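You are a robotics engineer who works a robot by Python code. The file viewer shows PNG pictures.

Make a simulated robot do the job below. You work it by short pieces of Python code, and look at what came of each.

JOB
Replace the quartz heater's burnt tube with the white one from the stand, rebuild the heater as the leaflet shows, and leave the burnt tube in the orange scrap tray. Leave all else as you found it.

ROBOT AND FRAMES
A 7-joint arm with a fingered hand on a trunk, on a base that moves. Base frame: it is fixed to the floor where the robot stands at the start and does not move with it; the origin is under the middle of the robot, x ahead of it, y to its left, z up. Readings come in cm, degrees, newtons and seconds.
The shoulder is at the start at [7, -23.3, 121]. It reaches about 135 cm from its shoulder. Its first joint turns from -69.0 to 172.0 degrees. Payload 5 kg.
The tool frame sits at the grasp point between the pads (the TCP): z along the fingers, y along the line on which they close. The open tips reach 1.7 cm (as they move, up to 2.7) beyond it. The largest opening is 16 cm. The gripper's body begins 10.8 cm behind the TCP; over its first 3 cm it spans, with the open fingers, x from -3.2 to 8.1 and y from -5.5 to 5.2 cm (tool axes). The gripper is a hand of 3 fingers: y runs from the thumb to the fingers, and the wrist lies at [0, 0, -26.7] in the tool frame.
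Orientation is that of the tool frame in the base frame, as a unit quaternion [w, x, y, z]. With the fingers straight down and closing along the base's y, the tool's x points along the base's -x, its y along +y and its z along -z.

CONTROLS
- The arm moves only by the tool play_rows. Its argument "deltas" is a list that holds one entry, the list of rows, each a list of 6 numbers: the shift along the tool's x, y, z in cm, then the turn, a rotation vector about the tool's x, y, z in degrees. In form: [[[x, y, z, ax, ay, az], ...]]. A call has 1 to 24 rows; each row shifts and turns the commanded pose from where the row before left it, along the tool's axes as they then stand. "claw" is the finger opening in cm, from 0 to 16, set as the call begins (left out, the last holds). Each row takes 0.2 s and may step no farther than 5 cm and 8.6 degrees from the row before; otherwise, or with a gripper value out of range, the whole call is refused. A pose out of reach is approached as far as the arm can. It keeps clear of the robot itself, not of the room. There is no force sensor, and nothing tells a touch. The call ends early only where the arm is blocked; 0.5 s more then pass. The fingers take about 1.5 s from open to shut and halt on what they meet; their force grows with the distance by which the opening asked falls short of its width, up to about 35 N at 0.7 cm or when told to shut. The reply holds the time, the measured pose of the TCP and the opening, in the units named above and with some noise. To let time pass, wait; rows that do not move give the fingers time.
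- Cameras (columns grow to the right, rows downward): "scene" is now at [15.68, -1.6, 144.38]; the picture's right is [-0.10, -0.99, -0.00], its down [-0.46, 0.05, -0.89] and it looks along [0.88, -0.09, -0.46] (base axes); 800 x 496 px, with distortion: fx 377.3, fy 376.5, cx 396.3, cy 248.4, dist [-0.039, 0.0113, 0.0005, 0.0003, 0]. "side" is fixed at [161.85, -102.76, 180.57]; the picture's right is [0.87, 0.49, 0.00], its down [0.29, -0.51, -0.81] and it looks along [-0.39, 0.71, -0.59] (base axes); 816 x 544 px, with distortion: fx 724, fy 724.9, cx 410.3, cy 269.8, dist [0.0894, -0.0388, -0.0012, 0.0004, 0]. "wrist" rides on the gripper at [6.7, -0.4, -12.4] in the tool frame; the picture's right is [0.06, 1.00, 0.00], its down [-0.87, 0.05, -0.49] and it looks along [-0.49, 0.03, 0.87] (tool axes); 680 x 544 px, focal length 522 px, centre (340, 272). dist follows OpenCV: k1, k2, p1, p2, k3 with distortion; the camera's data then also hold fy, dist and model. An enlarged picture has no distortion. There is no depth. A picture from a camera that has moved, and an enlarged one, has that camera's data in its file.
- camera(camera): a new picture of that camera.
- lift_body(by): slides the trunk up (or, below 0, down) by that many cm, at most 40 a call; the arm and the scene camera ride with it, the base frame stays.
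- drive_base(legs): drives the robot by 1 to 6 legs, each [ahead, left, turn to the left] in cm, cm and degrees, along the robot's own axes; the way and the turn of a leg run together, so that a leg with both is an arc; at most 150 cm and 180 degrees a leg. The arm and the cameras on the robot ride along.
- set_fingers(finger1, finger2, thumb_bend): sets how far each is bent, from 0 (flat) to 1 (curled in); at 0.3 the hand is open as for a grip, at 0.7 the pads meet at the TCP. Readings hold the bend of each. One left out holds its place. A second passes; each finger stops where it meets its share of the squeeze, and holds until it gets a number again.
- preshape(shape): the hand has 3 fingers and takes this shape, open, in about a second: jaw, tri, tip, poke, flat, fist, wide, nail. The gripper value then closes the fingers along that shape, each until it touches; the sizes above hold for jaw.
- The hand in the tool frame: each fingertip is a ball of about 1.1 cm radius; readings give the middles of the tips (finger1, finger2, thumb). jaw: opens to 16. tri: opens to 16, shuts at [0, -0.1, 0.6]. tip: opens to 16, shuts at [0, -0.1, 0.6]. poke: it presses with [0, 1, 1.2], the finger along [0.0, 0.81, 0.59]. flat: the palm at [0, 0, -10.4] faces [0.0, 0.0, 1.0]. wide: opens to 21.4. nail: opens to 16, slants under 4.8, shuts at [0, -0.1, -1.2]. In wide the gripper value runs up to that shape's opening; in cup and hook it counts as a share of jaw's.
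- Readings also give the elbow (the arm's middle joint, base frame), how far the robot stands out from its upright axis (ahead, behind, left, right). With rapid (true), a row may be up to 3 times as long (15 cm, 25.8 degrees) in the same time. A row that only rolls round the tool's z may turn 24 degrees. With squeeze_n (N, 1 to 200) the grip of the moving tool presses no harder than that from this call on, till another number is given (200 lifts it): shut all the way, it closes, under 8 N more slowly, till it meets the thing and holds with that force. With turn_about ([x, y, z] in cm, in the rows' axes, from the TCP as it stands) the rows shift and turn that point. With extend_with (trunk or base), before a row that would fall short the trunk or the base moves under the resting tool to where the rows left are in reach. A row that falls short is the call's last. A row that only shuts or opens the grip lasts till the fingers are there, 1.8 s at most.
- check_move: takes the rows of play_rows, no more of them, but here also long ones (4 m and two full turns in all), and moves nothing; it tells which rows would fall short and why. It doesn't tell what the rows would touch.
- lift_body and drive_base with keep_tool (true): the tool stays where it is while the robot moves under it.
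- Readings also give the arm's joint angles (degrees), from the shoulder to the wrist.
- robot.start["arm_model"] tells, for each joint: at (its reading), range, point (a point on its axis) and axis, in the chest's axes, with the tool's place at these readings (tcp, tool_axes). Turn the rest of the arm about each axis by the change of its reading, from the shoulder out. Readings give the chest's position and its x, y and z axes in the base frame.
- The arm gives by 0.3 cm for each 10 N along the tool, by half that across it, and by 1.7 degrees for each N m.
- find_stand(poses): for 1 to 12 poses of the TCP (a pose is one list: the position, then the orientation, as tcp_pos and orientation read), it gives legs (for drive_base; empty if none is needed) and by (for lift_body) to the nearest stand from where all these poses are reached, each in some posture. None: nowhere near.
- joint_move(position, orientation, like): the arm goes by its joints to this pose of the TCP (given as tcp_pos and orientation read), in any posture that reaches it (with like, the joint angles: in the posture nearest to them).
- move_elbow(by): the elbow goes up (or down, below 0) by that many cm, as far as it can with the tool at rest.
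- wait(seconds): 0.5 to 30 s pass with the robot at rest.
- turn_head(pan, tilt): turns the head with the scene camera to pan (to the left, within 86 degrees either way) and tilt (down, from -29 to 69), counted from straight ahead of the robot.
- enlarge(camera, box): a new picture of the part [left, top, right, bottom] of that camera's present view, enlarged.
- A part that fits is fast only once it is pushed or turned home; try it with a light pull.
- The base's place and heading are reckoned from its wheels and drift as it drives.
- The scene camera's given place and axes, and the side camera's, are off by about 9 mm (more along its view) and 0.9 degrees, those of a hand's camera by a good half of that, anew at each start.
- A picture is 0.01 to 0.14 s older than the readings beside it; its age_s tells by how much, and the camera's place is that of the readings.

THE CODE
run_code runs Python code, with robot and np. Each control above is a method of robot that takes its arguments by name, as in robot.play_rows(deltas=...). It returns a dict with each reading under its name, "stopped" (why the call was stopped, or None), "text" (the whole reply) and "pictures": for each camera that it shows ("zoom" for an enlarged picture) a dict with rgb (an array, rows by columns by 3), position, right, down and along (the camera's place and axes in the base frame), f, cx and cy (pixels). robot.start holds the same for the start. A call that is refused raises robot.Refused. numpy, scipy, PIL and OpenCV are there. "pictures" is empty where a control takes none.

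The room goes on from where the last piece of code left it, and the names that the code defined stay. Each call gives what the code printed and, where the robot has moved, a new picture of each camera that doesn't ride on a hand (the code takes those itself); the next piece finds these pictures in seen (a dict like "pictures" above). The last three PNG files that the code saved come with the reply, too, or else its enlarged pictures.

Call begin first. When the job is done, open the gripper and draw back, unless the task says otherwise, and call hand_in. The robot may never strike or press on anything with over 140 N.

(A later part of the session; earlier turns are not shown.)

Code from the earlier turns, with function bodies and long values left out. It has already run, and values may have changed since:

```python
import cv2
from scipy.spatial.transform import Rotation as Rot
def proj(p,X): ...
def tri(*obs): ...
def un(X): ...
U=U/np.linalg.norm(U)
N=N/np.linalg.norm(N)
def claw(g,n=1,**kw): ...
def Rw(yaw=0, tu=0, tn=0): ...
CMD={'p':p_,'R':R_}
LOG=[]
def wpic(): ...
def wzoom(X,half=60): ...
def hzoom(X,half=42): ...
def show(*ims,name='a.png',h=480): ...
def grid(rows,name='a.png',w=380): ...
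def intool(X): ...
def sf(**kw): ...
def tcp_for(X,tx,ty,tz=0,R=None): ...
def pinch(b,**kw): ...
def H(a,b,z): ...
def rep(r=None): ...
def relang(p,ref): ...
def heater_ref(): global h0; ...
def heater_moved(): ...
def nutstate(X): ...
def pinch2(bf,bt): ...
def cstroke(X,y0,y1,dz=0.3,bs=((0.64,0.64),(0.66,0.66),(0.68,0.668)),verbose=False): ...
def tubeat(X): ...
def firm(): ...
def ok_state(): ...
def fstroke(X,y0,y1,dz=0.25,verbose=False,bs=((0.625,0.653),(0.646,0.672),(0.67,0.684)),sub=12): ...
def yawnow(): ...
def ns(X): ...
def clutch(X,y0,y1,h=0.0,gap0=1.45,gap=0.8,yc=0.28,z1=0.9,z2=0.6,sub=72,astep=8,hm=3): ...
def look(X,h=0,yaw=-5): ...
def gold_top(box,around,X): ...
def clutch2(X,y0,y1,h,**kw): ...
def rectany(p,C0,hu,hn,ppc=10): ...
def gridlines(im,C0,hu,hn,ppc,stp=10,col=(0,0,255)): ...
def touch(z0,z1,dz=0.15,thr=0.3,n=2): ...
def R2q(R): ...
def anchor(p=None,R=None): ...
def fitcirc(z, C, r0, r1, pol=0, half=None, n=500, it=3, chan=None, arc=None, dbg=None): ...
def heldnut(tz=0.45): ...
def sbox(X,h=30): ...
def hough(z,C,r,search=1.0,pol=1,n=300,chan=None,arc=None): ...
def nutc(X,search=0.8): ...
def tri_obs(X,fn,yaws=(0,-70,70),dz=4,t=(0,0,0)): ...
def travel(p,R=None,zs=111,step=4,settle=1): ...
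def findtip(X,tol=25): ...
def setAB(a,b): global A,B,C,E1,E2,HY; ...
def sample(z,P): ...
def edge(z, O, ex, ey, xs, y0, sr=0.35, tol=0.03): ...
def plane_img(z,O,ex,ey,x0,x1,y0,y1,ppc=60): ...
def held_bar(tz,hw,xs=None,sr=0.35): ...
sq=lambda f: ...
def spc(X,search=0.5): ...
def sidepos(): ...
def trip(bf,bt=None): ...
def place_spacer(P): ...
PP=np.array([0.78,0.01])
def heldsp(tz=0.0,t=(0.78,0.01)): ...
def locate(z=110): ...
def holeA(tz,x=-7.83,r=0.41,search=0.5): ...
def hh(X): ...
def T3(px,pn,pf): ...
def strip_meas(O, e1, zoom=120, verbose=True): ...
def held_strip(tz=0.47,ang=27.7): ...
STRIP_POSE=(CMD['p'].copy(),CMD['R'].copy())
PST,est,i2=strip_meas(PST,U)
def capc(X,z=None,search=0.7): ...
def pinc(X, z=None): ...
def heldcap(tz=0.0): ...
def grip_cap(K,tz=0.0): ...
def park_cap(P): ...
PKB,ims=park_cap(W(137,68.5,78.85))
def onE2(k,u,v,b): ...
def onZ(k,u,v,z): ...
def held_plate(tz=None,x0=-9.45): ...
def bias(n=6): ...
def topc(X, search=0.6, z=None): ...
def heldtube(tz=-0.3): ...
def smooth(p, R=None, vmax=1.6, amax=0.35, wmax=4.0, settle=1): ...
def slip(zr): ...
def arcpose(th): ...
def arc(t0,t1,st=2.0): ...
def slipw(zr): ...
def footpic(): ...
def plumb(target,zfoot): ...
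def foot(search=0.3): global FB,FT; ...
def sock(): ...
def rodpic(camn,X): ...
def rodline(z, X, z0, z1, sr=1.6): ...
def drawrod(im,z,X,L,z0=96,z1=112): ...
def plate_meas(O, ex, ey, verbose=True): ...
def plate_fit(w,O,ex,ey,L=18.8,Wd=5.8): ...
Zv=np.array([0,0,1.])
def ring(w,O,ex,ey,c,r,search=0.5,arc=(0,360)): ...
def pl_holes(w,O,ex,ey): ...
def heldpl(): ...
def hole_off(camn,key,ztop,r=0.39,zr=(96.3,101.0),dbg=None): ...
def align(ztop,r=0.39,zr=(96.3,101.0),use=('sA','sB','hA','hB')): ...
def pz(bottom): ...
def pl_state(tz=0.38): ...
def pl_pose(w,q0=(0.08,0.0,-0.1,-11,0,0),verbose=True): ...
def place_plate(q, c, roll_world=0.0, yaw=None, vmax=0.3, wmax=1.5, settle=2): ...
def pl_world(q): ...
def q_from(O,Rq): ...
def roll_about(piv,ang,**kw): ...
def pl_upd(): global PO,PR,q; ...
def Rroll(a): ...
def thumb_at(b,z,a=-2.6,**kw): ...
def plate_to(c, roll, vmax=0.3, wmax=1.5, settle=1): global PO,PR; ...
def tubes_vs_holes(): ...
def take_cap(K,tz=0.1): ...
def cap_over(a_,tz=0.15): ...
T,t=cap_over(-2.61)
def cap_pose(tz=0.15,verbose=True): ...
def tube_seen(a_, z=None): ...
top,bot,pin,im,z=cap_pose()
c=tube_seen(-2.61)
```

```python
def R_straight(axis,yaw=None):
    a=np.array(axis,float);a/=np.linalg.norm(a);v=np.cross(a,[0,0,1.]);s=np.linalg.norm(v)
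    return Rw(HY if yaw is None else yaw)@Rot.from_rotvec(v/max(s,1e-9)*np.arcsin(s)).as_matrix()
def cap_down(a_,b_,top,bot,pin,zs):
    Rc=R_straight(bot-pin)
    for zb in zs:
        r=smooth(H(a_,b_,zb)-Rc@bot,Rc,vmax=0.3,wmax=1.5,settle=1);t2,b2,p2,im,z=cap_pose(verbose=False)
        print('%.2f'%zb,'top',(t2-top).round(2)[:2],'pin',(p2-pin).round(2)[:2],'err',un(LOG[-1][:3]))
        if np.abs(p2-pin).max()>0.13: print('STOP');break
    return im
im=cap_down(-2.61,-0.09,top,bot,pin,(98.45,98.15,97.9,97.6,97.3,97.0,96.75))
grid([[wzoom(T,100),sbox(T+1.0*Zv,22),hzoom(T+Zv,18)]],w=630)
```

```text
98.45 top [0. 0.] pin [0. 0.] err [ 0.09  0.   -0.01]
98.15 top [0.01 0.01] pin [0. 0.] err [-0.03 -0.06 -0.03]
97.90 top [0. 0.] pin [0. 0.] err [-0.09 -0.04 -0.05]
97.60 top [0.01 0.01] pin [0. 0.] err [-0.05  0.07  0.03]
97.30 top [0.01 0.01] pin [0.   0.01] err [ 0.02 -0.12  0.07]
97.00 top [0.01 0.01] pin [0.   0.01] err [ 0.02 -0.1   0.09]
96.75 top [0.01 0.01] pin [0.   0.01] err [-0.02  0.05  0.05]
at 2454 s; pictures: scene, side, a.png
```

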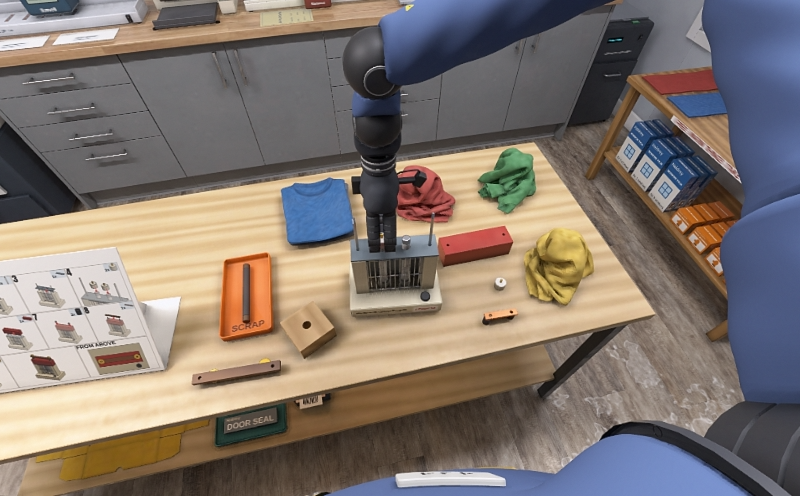

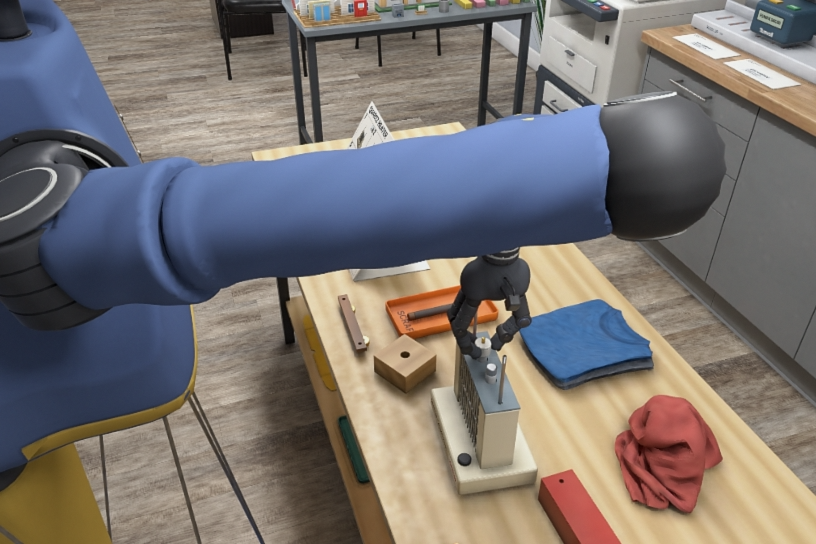

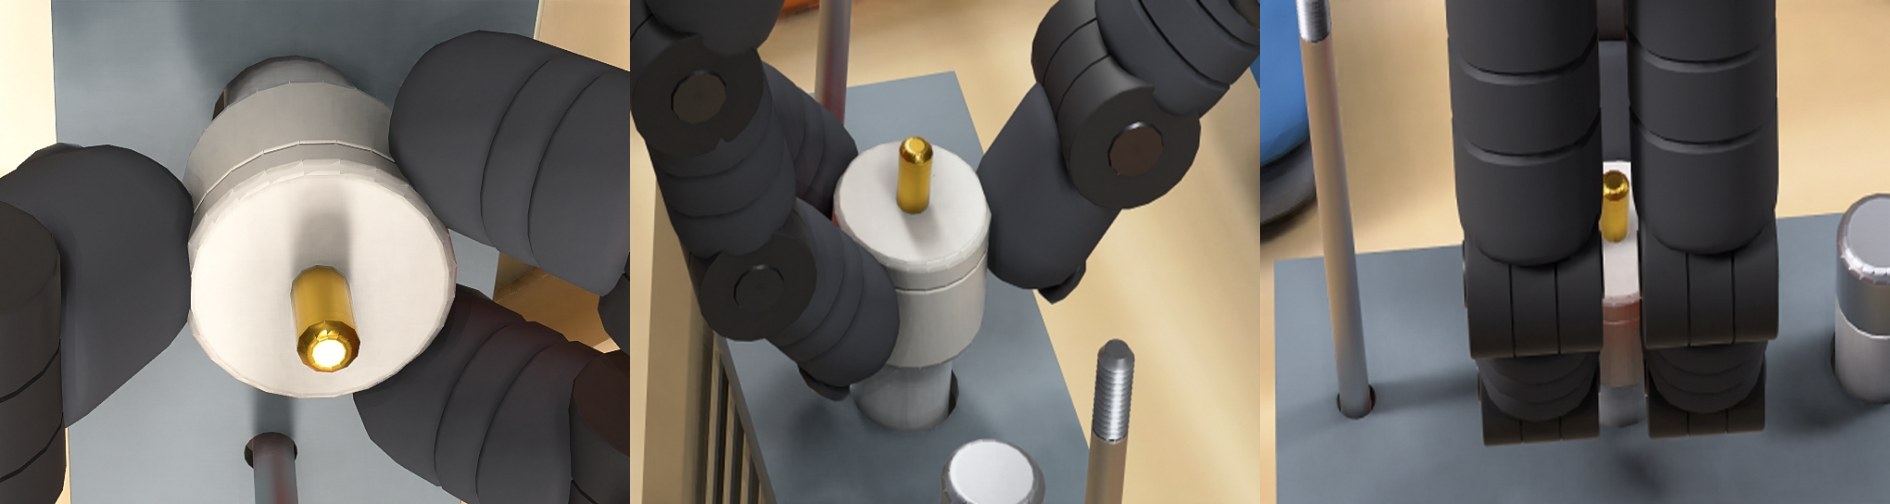

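```python
im=cap_down(-2.61,-0.07,top,bot,pin,(96.6,96.48))
def cap_release():
    for gp in (2.2,2.7,3.6):
        claw(gp,3);t2,b2,p2,im,z=cap_pose()
    smooth(CMD['p']+3.5*Zv,vmax=0.8,settle=2);smooth(CMD['p'],Rw(HY),settle=2)
cap_release()
c=capc(H(-2.61,0,98.7));print(hh(c[0]),c[1:3])
grid([[wpic(),sbox(H(0,0,99),26)]],w=800)
```

```text
96.60 top [0. 0.] pin [-0.01  0.  ] err [-0.09  0.08  0.11]
96.48 top [-0.02  0.01] pin [-0.06  0.  ] err [-0.1   0.11  0.18]
top [0.02 0.39 0.15] bot [0.   0.37 2.2 ] pin [-0.12  0.48 -0.91] [12.3  8.9 14.9] tilt x -2.3 y 2.0
top [0.03 0.44 0.15] bot [0.02 0.43 2.2 ] pin [-0.11  0.53 -0.91] [12.3  9.3 15.3] tilt x -2.3 y 1.8
top [-0.01  0.45  0.15] bot [0.01 0.43 2.2 ] pin [-0.12  0.53 -0.91] [10.4  8.7 14.9] tilt x -2.3 y 1.8
[-2.48 -0.04 98.7 ] (1.382, 0.9)
at 2462 s; pictures: scene, side, a.png
```

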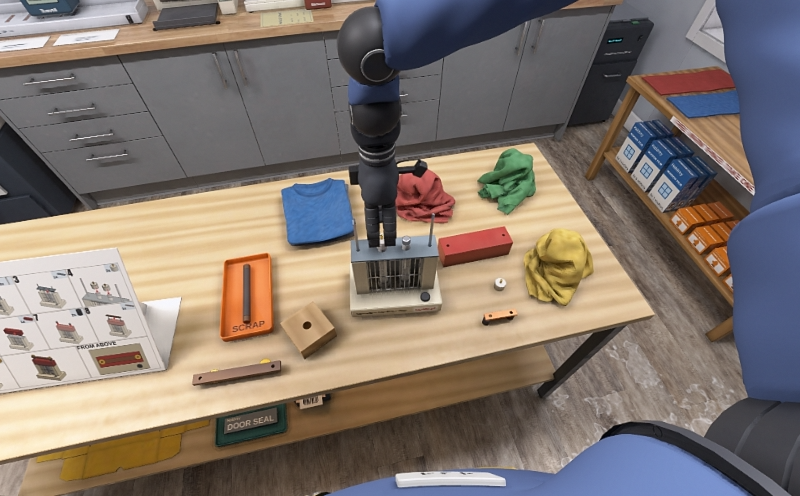

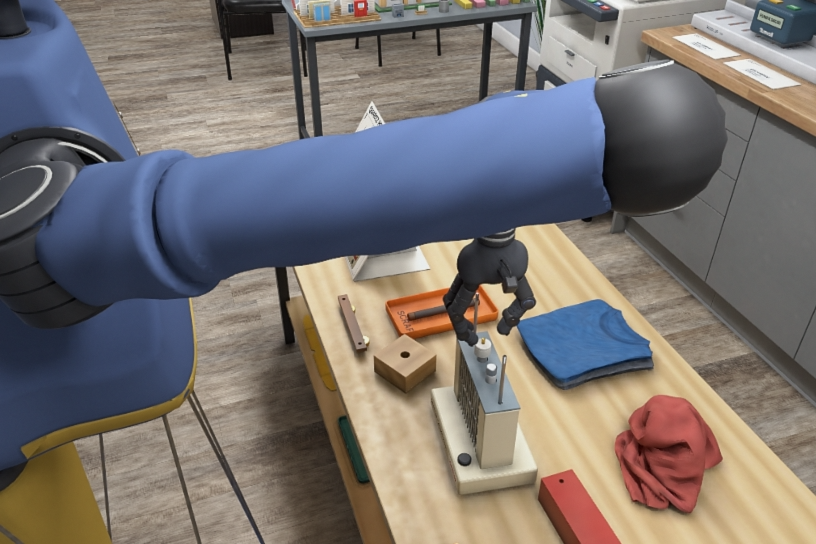

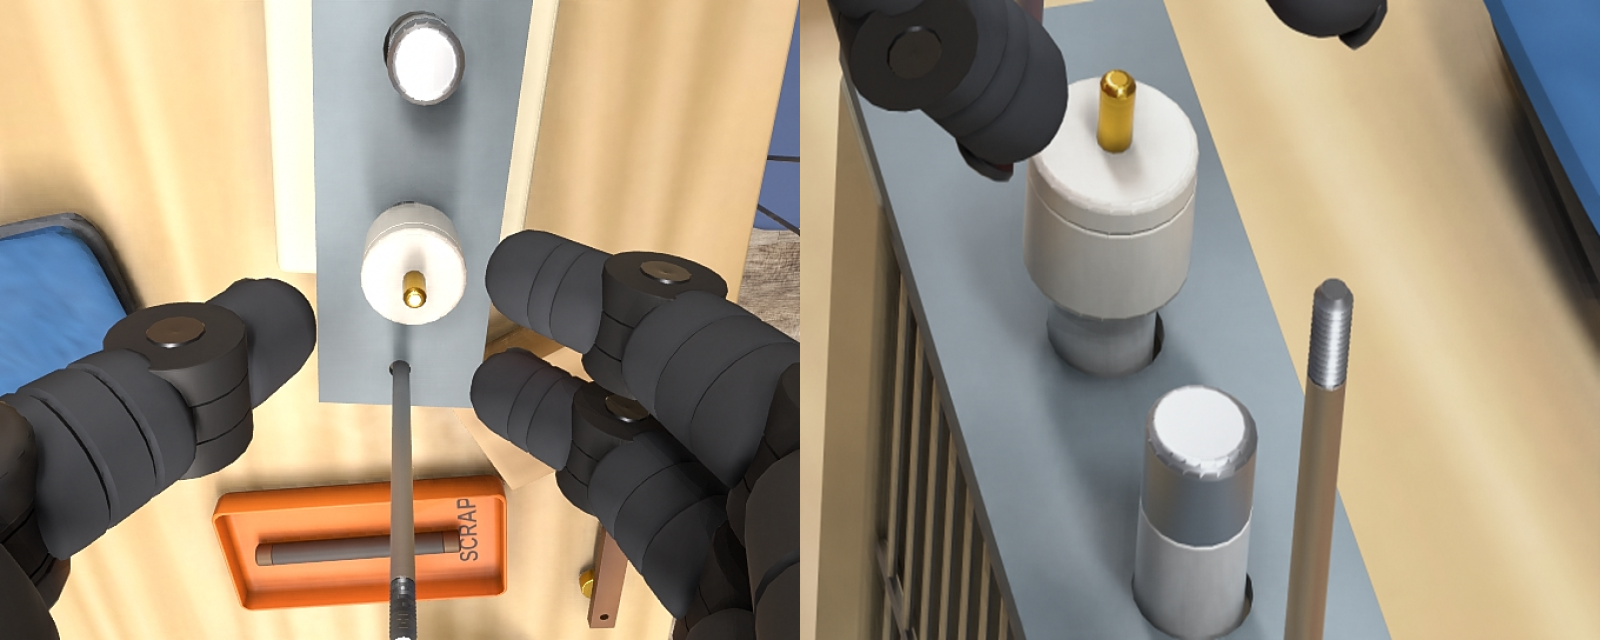

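```python
smooth(np.r_[CMD['p'][:2],110],vmax=2)
travel(PKB+np.array([0,0,6.]),Rw(HY),zs=110);anchor()
c=capc(PKB);print(un(c[0]),c[1:3])
c=take_cap(c[0],tz=0.05)
top,bot,pin,im,z=cap_pose()
show(wpic(),im)
```

```text
anchor [-0.04  0.09  0.02] [-0.    0.    0.14] [97.5, 57.1, -128.8, 118.3, -59.1, -11.4, -26.0]
[136.97  68.55  78.85] (1.391, 1.0)
2477.2 z 78.90 [0.61, 0.61, 0.61] 3.61 [[1.5, 2.98, 0.62], [-1.46, 2.99, 0.64], [-0.12, -3.13, 0.52]] [ 0.06 -0.    0.03] [-0.    0.    0.14]
cap in tool [-0.05  0.17  0.05] (1.384, 0.83) pin [-0.16  0.18 -0.45]
2478.2 z 78.90 [0.64, 0.64, 0.64] 2.43 [[1.48, 2.32, 0.61], [-1.46, 2.27, 0.61], [-0.06, -2.4, 0.51]] [0.06 0.   0.03] [-0.    0.    0.14]
2479.3 z 78.90 [0.65, 0.64, 0.64] 2.12 [[1.47, 2.12, 0.59], [-1.45, 2.03, 0.69], [-0.06, -2.4, 0.51]] [ 0.05 -0.    0.04] [-0.    0.    0.14]
2480.4 z 78.90 [0.66, 0.65, 0.65] 1.86 [[1.44, 1.92, 0.56], [-1.5, 2.0, 0.76], [-0.04, -2.14, 0.46]] [ 0.05 -0.    0.03] [-0.    0.    0.14]
cap in tool [-0.05  0.26  0.05] (1.399, 0.93) pin [-0.14  0.3  -0.45]
cap in tool [-0.04  0.22  0.05] (1.402, 0.91) pin [-0.14  0.24 -0.45]
top [-0.11  0.21  0.15] bot [-0.15  0.21  2.2 ] pin [-0.21  0.26 -0.91] [11.5 10.5 15.9] tilt x -1.1 y 0.8
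at 2482 s; pictures: scene, side, a.png
```

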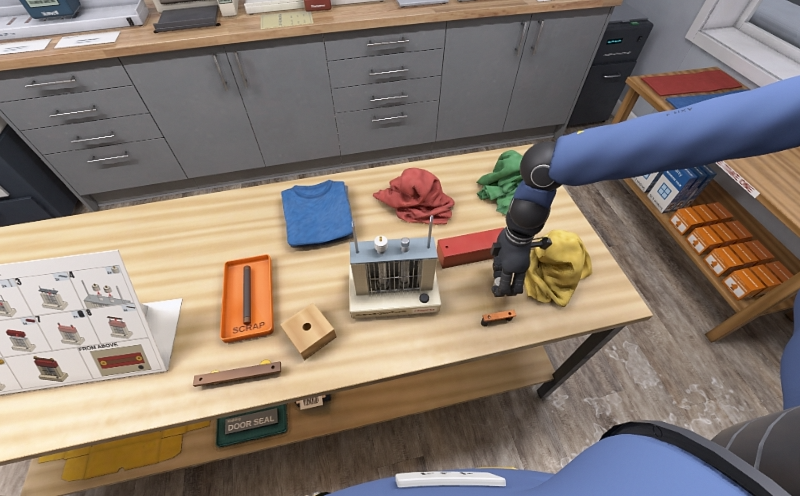

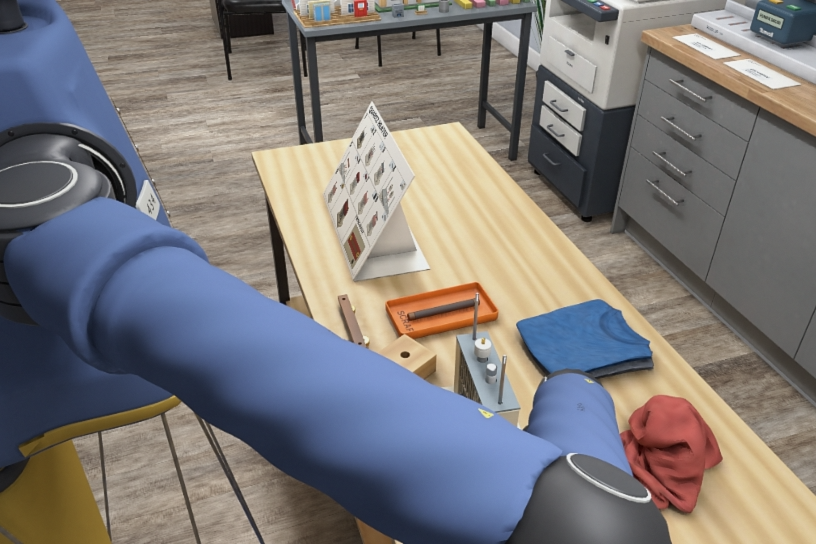

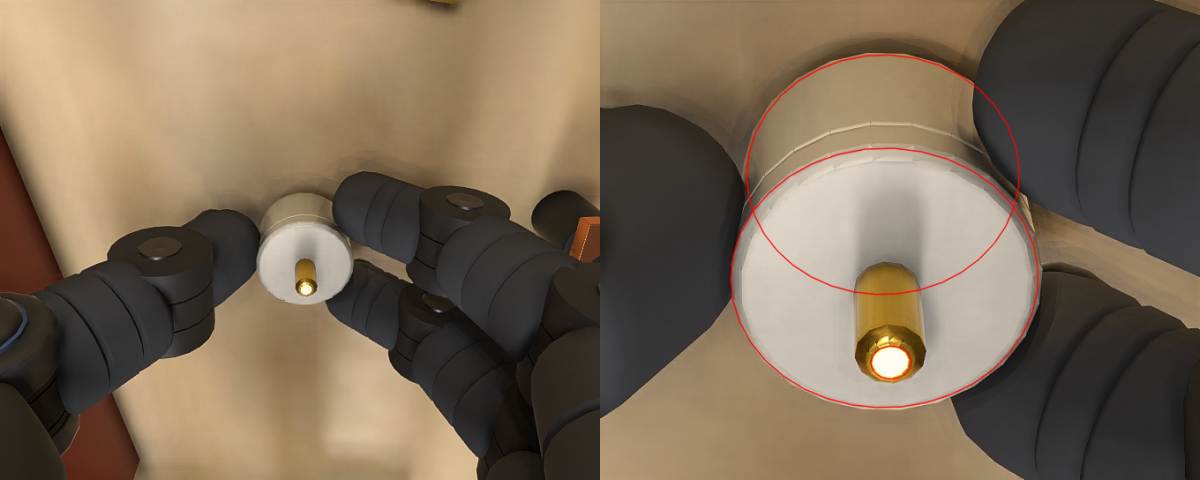

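```python
T,t=cap_over(2.61,0.05)
top,bot,pin,im,z=cap_pose(0.05);c=tube_seen(2.61)
print('cap bottom',hh(CMD['p']+CMD['R']@bot),'T',hh(T))
grid([[wzoom(T+0.7*Zv,100),sbox(T+1.5*Zv,22),hzoom(T+Zv,18)]],w=630)
```

```text
anchor [ 0.03  0.09 -0.02] [-0.    0.    0.14] [115.0, 29.9, -115.0, 122.5, -68.7, 11.6, 7.3]
tube [ 0.04 -0.04] 10.745218 err [ 0.03  0.09 -0.02]
cap in tool [-0.02  0.23  0.05] (1.414, 0.91) pin [-0.1   0.27 -0.45]
2501.5 z 100.85 [0.66, 0.66, 0.65] 1.94 [[1.49, 1.95, 0.67], [-1.5, 1.91, 0.6], [-0.05, -2.07, 0.48]] [-0.03 -0.06  0.06] [-0.    0.    0.14]
top [-0.05  0.19  0.05] bot [-0.12  0.16  2.1 ] pin [-0.08  0.29 -1.01] [13.7  8.9 15.4] tilt x 0.6 y 2.4
tube seam [-0.13 -0.02] 11.781371
cap bottom [ 2.55  0.02 98.75] T [ 2.65 -0.04 98.15]
at 2502 s; pictures: scene, side, a.png
```

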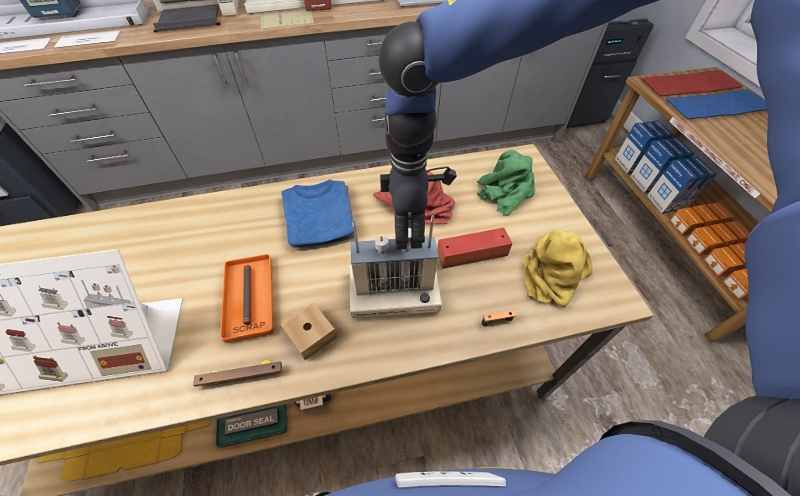

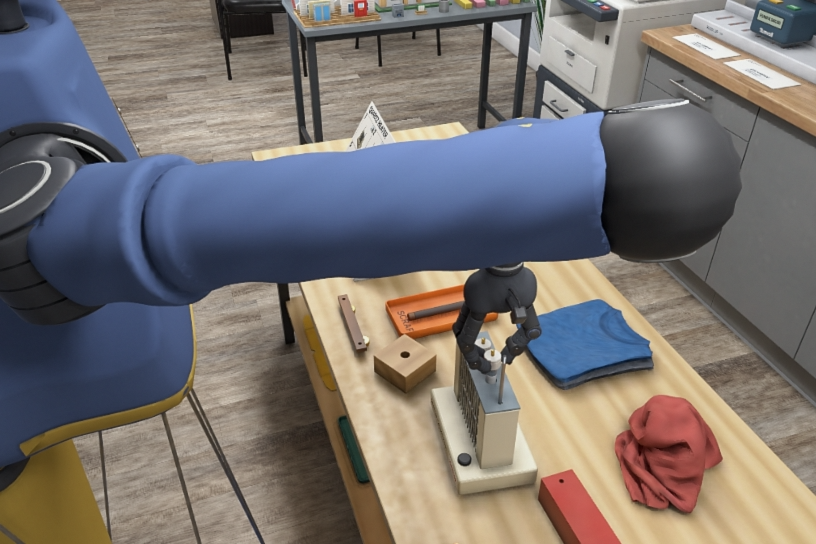

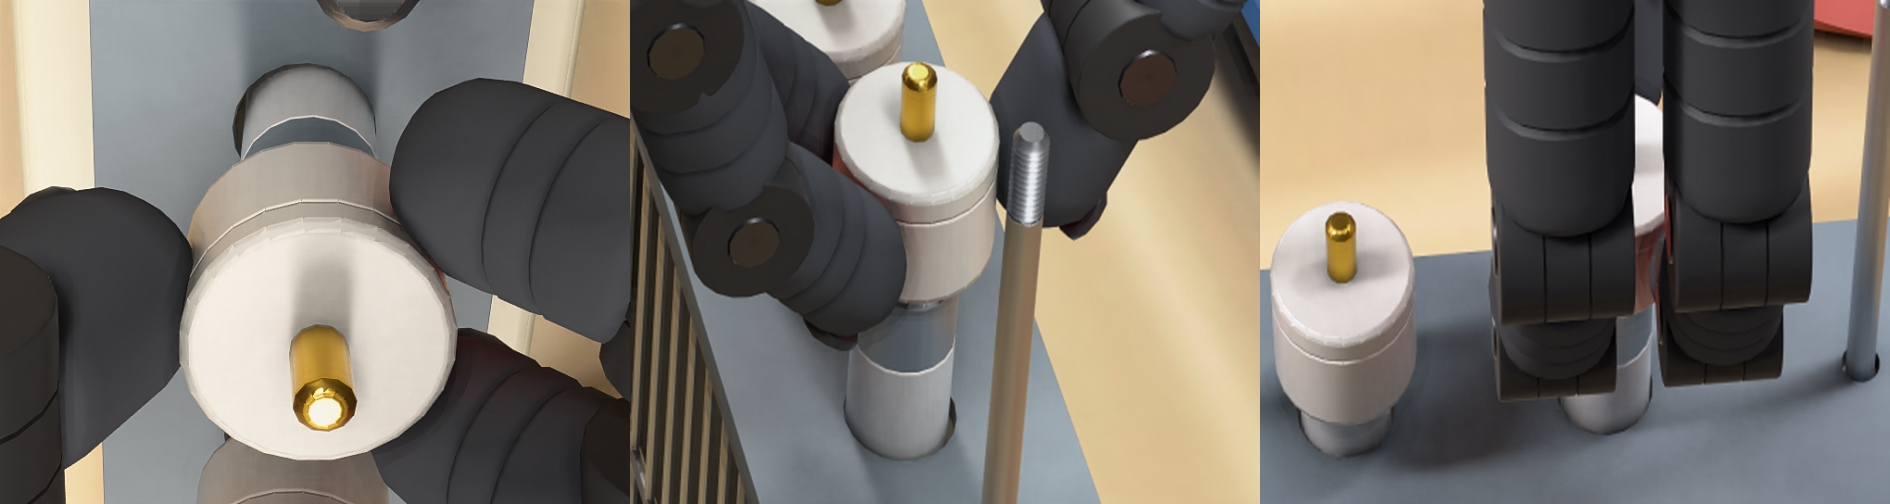

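```python
def cap_down(a_,b_,top,bot,pin,zs):
    Rc=R_straight(bot-pin)
    for zb in zs:
        r=smooth(H(a_,b_,zb)-Rc@bot,Rc,vmax=0.3,wmax=1.5,settle=1);t2,b2,p2,im,z=cap_pose(top[2],verbose=False)
        print('%.2f'%zb,'top',(t2-top).round(2)[:2],'pin',(p2-pin).round(2)[:2],'err',un(LOG[-1][:3]))
        if np.abs(p2-pin).max()>0.13: print('STOP');return False
    return True
ok=cap_down(2.62,-0.03,top,bot,pin,(98.45,98.15,97.9,97.6,97.3,97.0,96.75,96.6,96.5))
if ok:
    cap_release()
    for a_ in (-2.61,2.61):
        c=capc(H(a_,0,98.7));print(hh(c[0]),c[1:3])
grid([[wpic(),sbox(H(0,0,99),26)]],w=800)
```

```text
98.45 top [0. 0.] pin [0. 0.] err [-0.07  0.11 -0.01]
98.15 top [0. 0.] pin [0. 0.] err [ 0.03 -0.15  0.07]
97.90 top [0. 0.] pin [0. 0.] err [ 0.04 -0.14 -0.04]
97.60 top [0. 0.] pin [0. 0.] err [-0.03  0.04  0.02]
97.30 top [0. 0.] pin [0. 0.] err [-0.1   0.06 -0.07]
97.00 top [0. 0.] pin [0. 0.] err [-0.09 -0.02  0.03]
96.75 top [0. 0.] pin [0. 0.] err [0.02 0.06 0.19]
96.60 top [0. 0.] pin [0. 0.] err [-0.09  0.    0.06]
96.50 top [-0.01  0.01] pin [-0.04 -0.01] err [ 0.2  -0.01  0.2 ]
top [-0.22  0.22  0.15] bot [-0.2   0.16  2.2 ] pin [-0.3   0.29 -0.91] [15.1  9.5 15.4] tilt x -1.9 y 2.4
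top [-0.28  0.29  0.15] bot [-0.25  0.23  2.2 ] pin [-0.36  0.35 -0.91] [14.6  8.9 15.3] tilt x -2.2 y 2.2
top [-0.27  0.27  0.15] bot [-0.24  0.25  2.2 ] pin [-0.36  0.35 -0.91] [14.   9.1 15.8] tilt x -2.3 y 2.0
[-2.49 -0.01 98.7 ] (1.385, 0.82)
[ 2.71 -0.   98.7 ] (1.384, 0.89)
at 2515 s; pictures: scene, side, a.png
```

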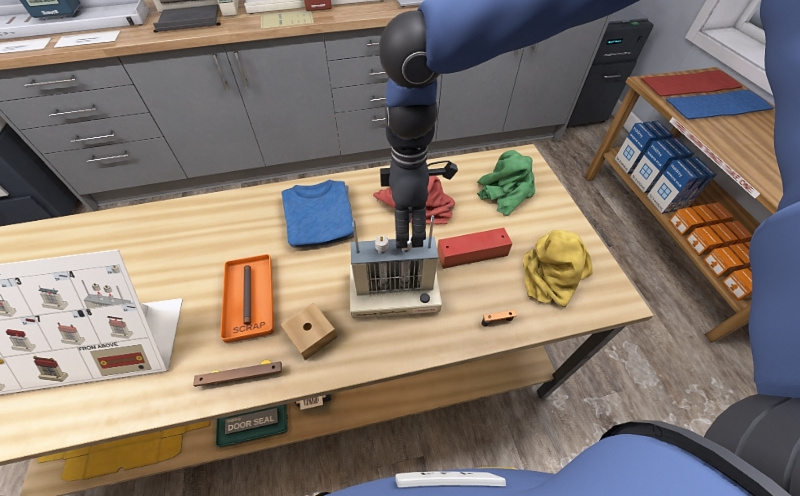

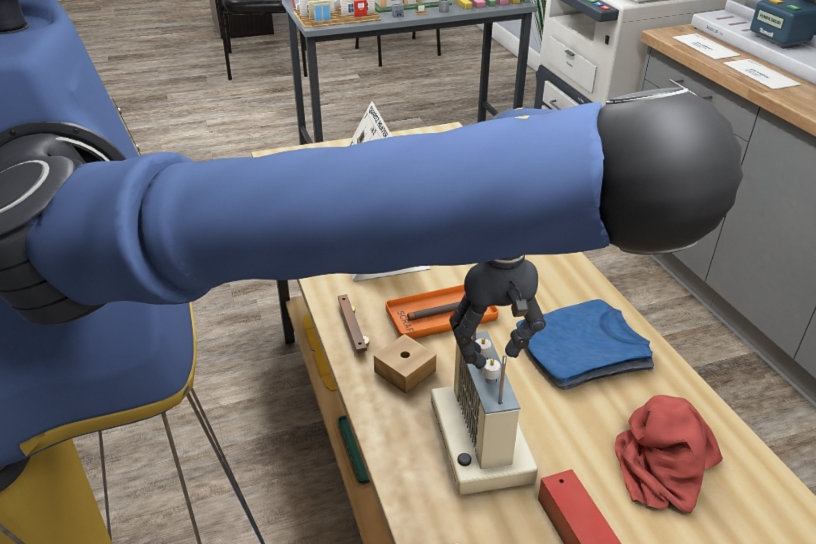

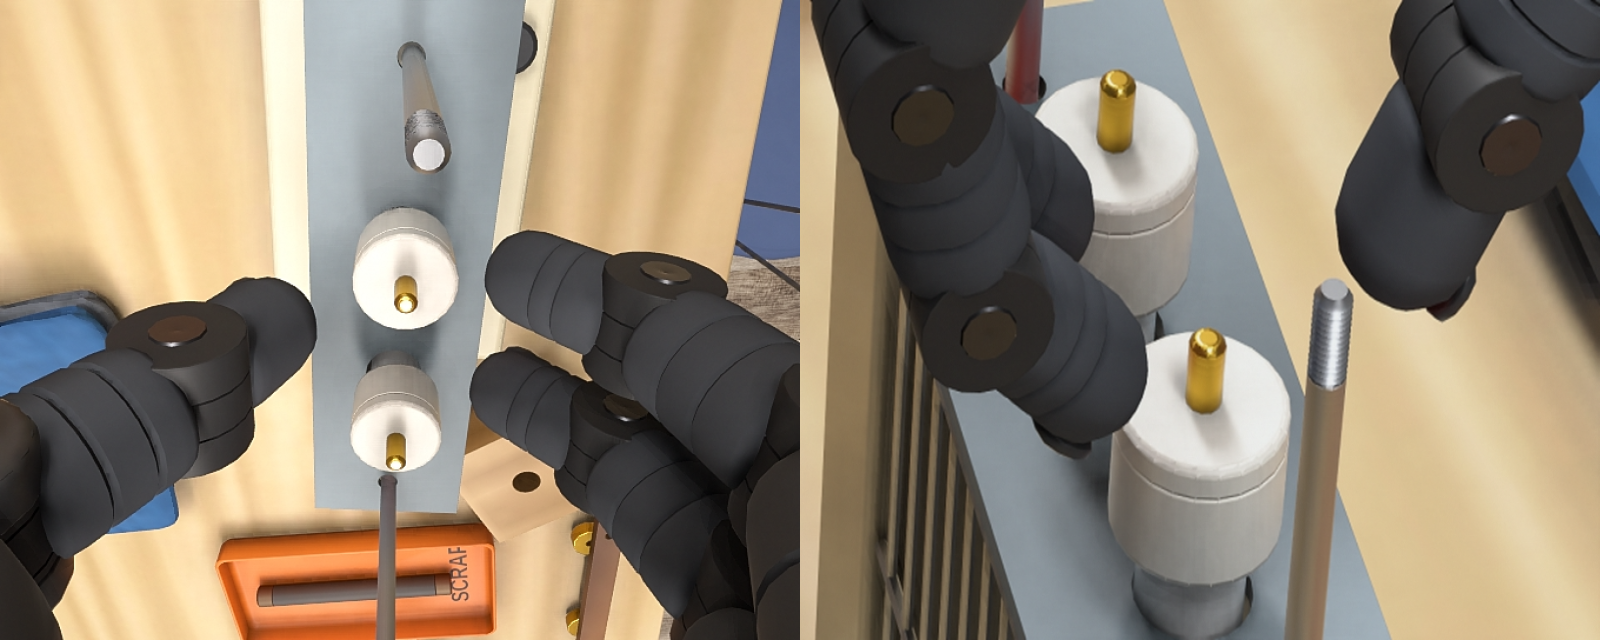

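```python
smooth(np.r_[CMD['p'][:2],109],vmax=2)
obs={0:[],1:[]}
for a0,z0 in ((-4.0,109),(0,104),(3.0,109),(-2,109)):
    smooth(np.r_[CMD['p'][:2],109],vmax=2) if CMD['p'][2]<108 else None
    smooth(H(a0,0,109),Rw(HY),vmax=1.5,settle=0 if z0<109 else 3)
    if z0<109: smooth(H(a0,0,z0),vmax=1.5,settle=3)
    o=[]
    for i,a_ in enumerate((-2.55,2.65)):
        X=H(a_,0,99.76);z=wzoom(X,40);c,s=ring(z,X,E1,E2,(0,0),0.17,0.3);P=X+c[0]*E1+c[1]*E2;obs[i].append((z,*np.ravel(proj(z,P))));o.append(hh(P)[:2].round(2).tolist()+[round(float(s),1)])
    print(a0,o,un(LOG[-1][:3]))
for i in (0,1): X,res=tri(*obs[i]);print(hh(X),res)
print(STRIP_POSE,un(PST),PP)
SPIN=sbox(H(0,0,100),26);show(SPIN,z)
```

```text
-4.0 [[-2.59, -0.02, 11.4], [2.43, 0.0, 4.4]] [ 0.03 -0.09  0.04]
0 [[-2.63, 0.01, 16.7], [2.6, 0.0, 11.2]] [ 0.05 -0.11  0.05]
3.0 [[-2.68, -0.04, 16.3], [2.58, -0.04, 11.7]] [0.12 0.04 0.08]
-2 [[-2.59, 0.01, 13.0], [2.72, 0.02, 12.3]] [-0.07 -0.12  0.09]
[-2.53 -0.01 99.96] [0.01, 0.03, 0.04, 0.02]
[ 2.53 -0.01 99.52] [0.11, 0.01, 0.05, 0.15]
(array([138.66, -44.39,  79.92]), array([[ 0.35, -0.94,  0.  ],
       [-0.94, -0.35,  0.  ],
       [ 0.  ,  0.  , -1.  ]])) [133.29  59.92  79.45] [0.78 0.01]
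at 2531 s; pictures: scene, side, a.png
```

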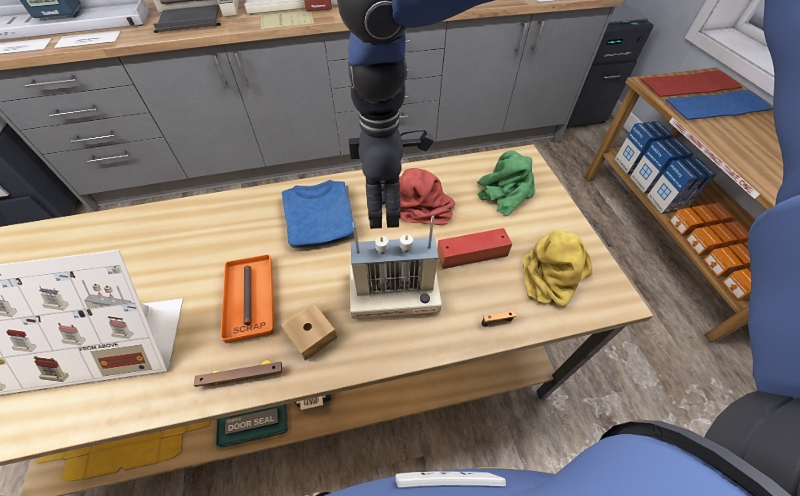

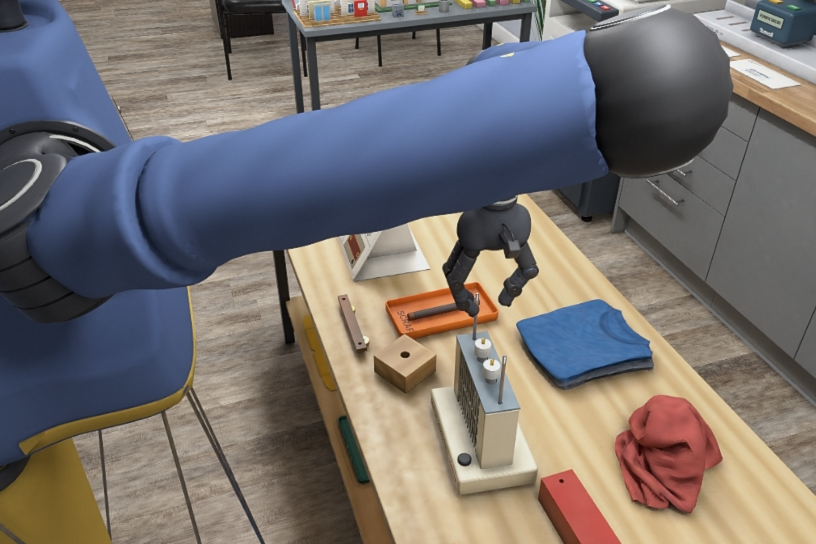

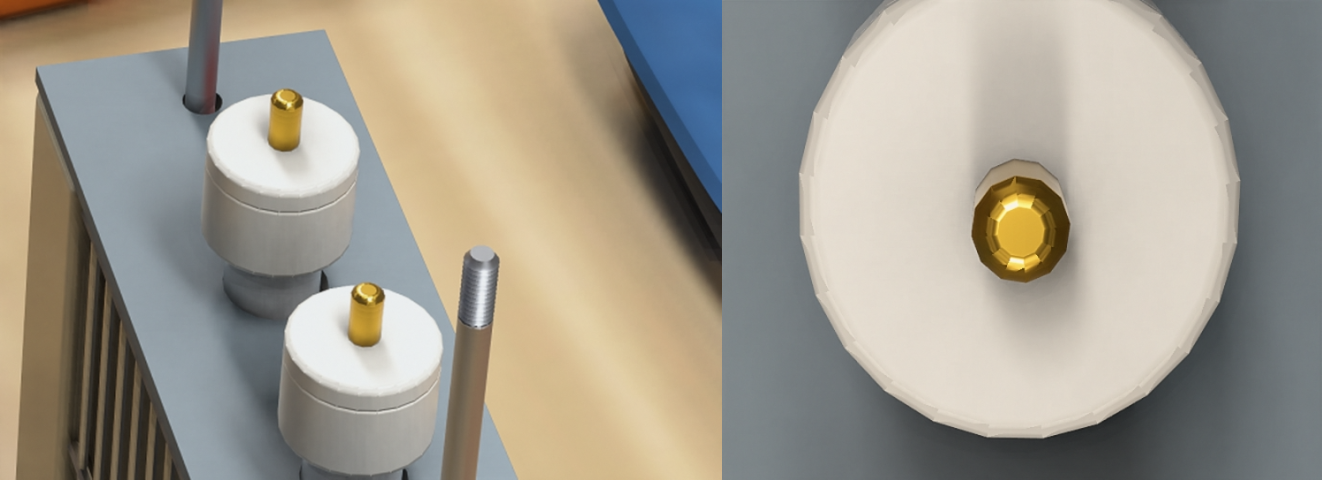

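```python
PINA,PINB=H(-2.55,0,99.85),H(2.68,0,99.85)
ys=-3.2;es=Rot.from_euler('z',ys,degrees=True).apply(U)
Rs=Rw(ys-27.5)
travel(tcp_for(PST,0.77,-0.02,6,Rs),Rs,zs=110);anchor()
sf(finger1=0.61,thumb_bend=0.61,finger2=0.48)
m,e,i=strip_meas(PST,es);m,e,i=strip_meas(m,e)
ys=np.degrees(np.arctan2(e@N,e@U));Rs=Rw(ys-27.0)
r=smooth(tcp_for(m,0.77,-0.02,2.8,Rs),Rs,vmax=0.8,settle=2);m,e,i=strip_meas(m,e)
r=smooth(tcp_for(m,0.77,-0.02,0.47,Rs),Rs,vmax=0.5,settle=2);rep(r);t,a,i=held_strip()
show(wpic(),i)
```

```text
anchor [0.08 0.08 0.04] [-0.13  0.1  -0.35] [95.6, 57.4, -129.3, 128.9, -60.2, -18.5, 5.5]
{'finger1': 0.61, 'thumb_bend': 0.61, 'finger2': 0.48} 2540.9 [0.61, 0.48, 0.61] [[1.48, 2.88, 0.58], [-1.58, 5.46, 0.68], [0.04, -2.96, 0.46]] err [0.07 0.12 0.04]
strip (0.786, 0.68, 0.84) (-0.815, -0.6, 0.77) (3.997, -0.58, 1.0) (-3.946, -0.15, 1.0) w 1.60 l 7.94 tool [ 0.8  -0.02  6.  ] yaw -3.16
strip (0.8, 0.64, 0.84) (-0.802, -0.68, 0.77) (3.969, -0.29, 1.0) (-3.971, -0.17, 1.0) w 1.60 l 7.94 tool [ 0.8  -0.02  6.  ] yaw -3.18
strip (0.773, 0.55, 0.86) (-0.83, -0.72, 0.8) (3.975, -0.67, 1.0) (-3.983, -0.17, 1.0) w 1.60 l 7.96 tool [0.78 0.01 2.8 ] yaw -3.26
2544.9 z 79.92 [0.61, 0.48, 0.61] 4.53 [[1.48, 2.88, 0.58], [-1.58, 5.46, 0.68], [0.04, -2.96, 0.46]] [ 0.05  0.02 -0.06] [-0.1  -0.13 -0.05]
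strip (0.873, -0.21, 0.93) (-0.739, -1.57, 0.86) (4.008, 0.46, 0.94) (-3.963, 0.82, 1.0) w 1.61 l 7.97 tool [ 0.76 -0.09  0.47] yaw -3.37
   angle in hand 26.81
at 2545 s; pictures: scene, side, a.png
```

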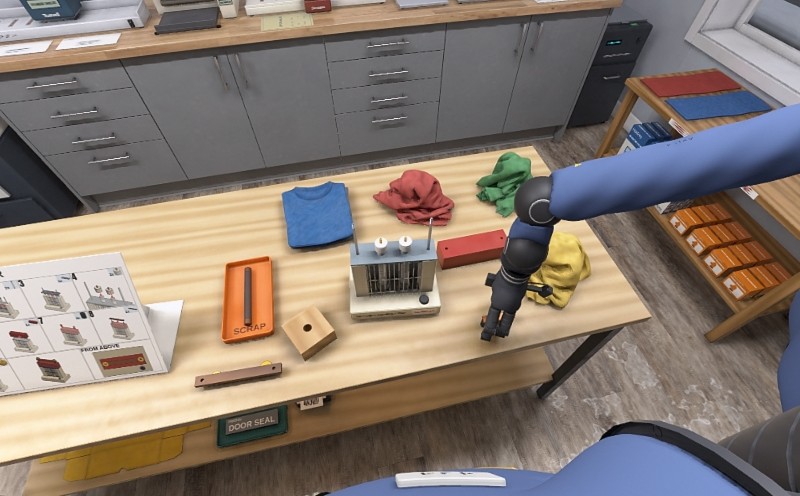

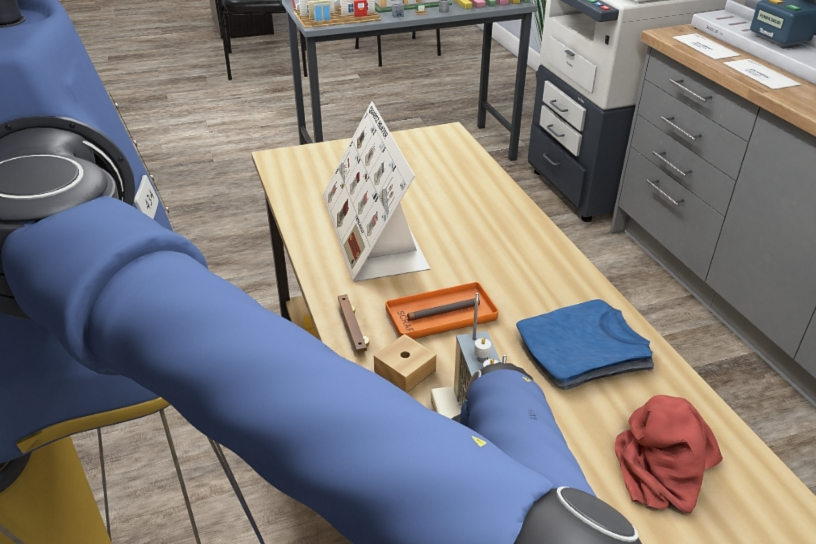

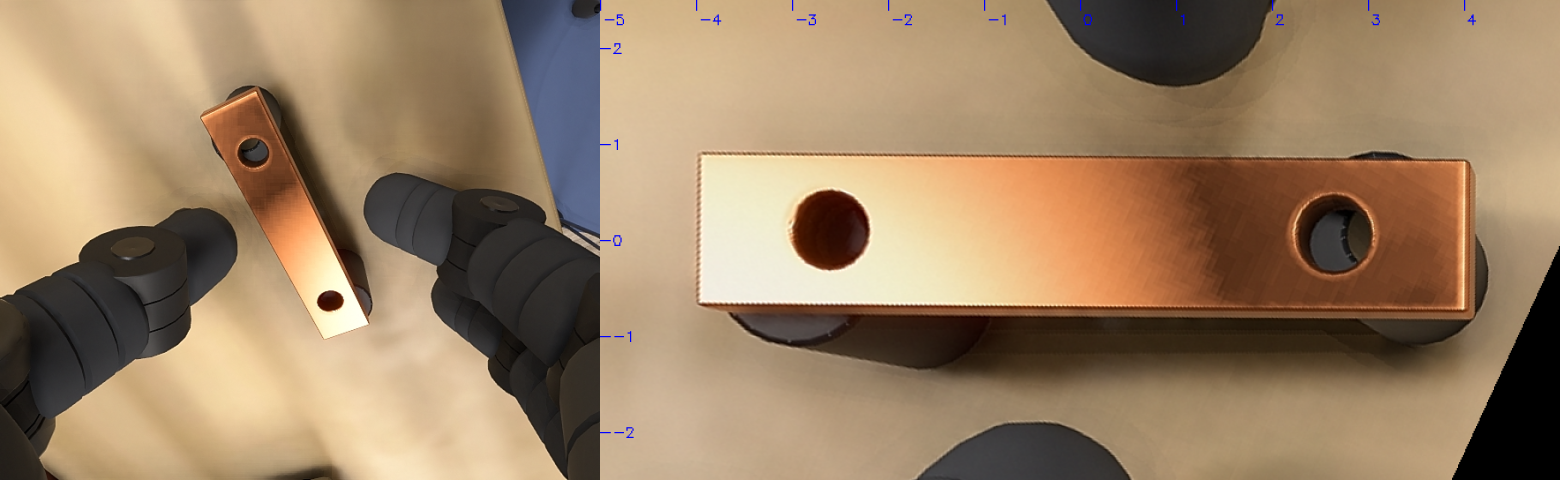

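```python
r=smooth(CMD['p']-0.05*CMD['R'][:,1]+0.03*Zv,vmax=0.3,settle=2);rep(r);t,a,i=held_strip()
for b_ in (0.645,0.66,0.672,0.681):
    r=pinch(b_);rep(r);t,a,i=held_strip()
r=smooth(CMD['p']+0.7*Zv,vmax=0.3,settle=2);t,a,i=held_strip()
show(wpic(),i)
```

```text
2545.8 z 79.95 [0.61, 0.48, 0.61] 4.53 [[1.48, 2.88, 0.58], [-1.58, 5.46, 0.68], [0.04, -2.96, 0.46]] [-0.08 -0.01 -0.04] [ 0.   -0.   -0.05]
strip (0.735, -0.16, 0.91) (-0.865, -1.51, 0.86) (4.031, 0.29, 1.0) (-3.888, 0.66, 1.0) w 1.60 l 7.92 tool [0.86 0.   0.47] yaw -3.31
   angle in hand 26.87
2546.7 z 79.95 [0.64, 0.48, 0.64] 3.41 [[1.48, 2.23, 0.67], [-1.58, 5.46, 0.68], [0.01, -2.36, 0.48]] [-0.08 -0.01 -0.04] [ 0.   -0.   -0.05]
strip (0.742, -0.17, 0.89) (-0.86, -1.54, 0.86) (4.035, 0.67, 1.0) (-3.887, 0.75, 1.0) w 1.60 l 7.92 tool [ 0.86 -0.    0.47] yaw -3.33
   angle in hand 26.85
2547.6 z 79.95 [0.66, 0.48, 0.66] 2.67 [[1.48, 1.87, 0.64], [-1.58, 5.46, 0.68], [0.01, -2.02, 0.52]] [-0.08 -0.01 -0.04] [ 0.   -0.   -0.05]
strip (0.745, -0.01, 0.91) (-0.864, -1.59, 0.77) (4.035, 0.67, 1.0) (-3.887, 0.75, 1.0) w 1.61 l 7.92 tool [ 0.86 -0.    0.47] yaw -3.28
   angle in hand 26.90
2548.5 z 79.95 [0.67, 0.48, 0.67] 2.34 [[1.52, 1.7, 0.6], [-1.58, 5.46, 0.68], [-0.02, -1.83, 0.45]] [-0.08 -0.01 -0.04] [ 0.   -0.   -0.05]
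strip (0.736, -0.16, 0.91) (-0.865, -1.52, 0.77) (4.033, 0.54, 1.0) (-3.888, 0.61, 1.0) w 1.60 l 7.92 tool [0.86 0.   0.47] yaw -3.32
   angle in hand 26.86
2549.8 z 79.95 [0.68, 0.48, 0.69] 1.92 [[1.42, 1.53, 0.82], [-1.58, 5.46, 0.68], [0.02, -1.61, 0.53]] [-0.01 -0.02  0.01] [-0.1  -0.13 -0.05]
strip (0.707, 0.4, 0.89) (-0.887, -0.93, 0.77) (4.02, -0.0, 0.94) (-3.86, -0.34, 1.0) w 1.59 l 7.88 tool [0.88 0.02 0.47] yaw -2.74
   angle in hand 27.44
strip (0.7, 1.01, 1.0) (-0.889, -0.17, 0.86) (4.023, -0.96, 1.0) (-3.84, -1.81, 1.0) w 1.59 l 7.86 tool [0.89 0.02 0.47] yaw -2.06
   angle in hand 28.12
at 2551 s; pictures: scene, side, a.png
```

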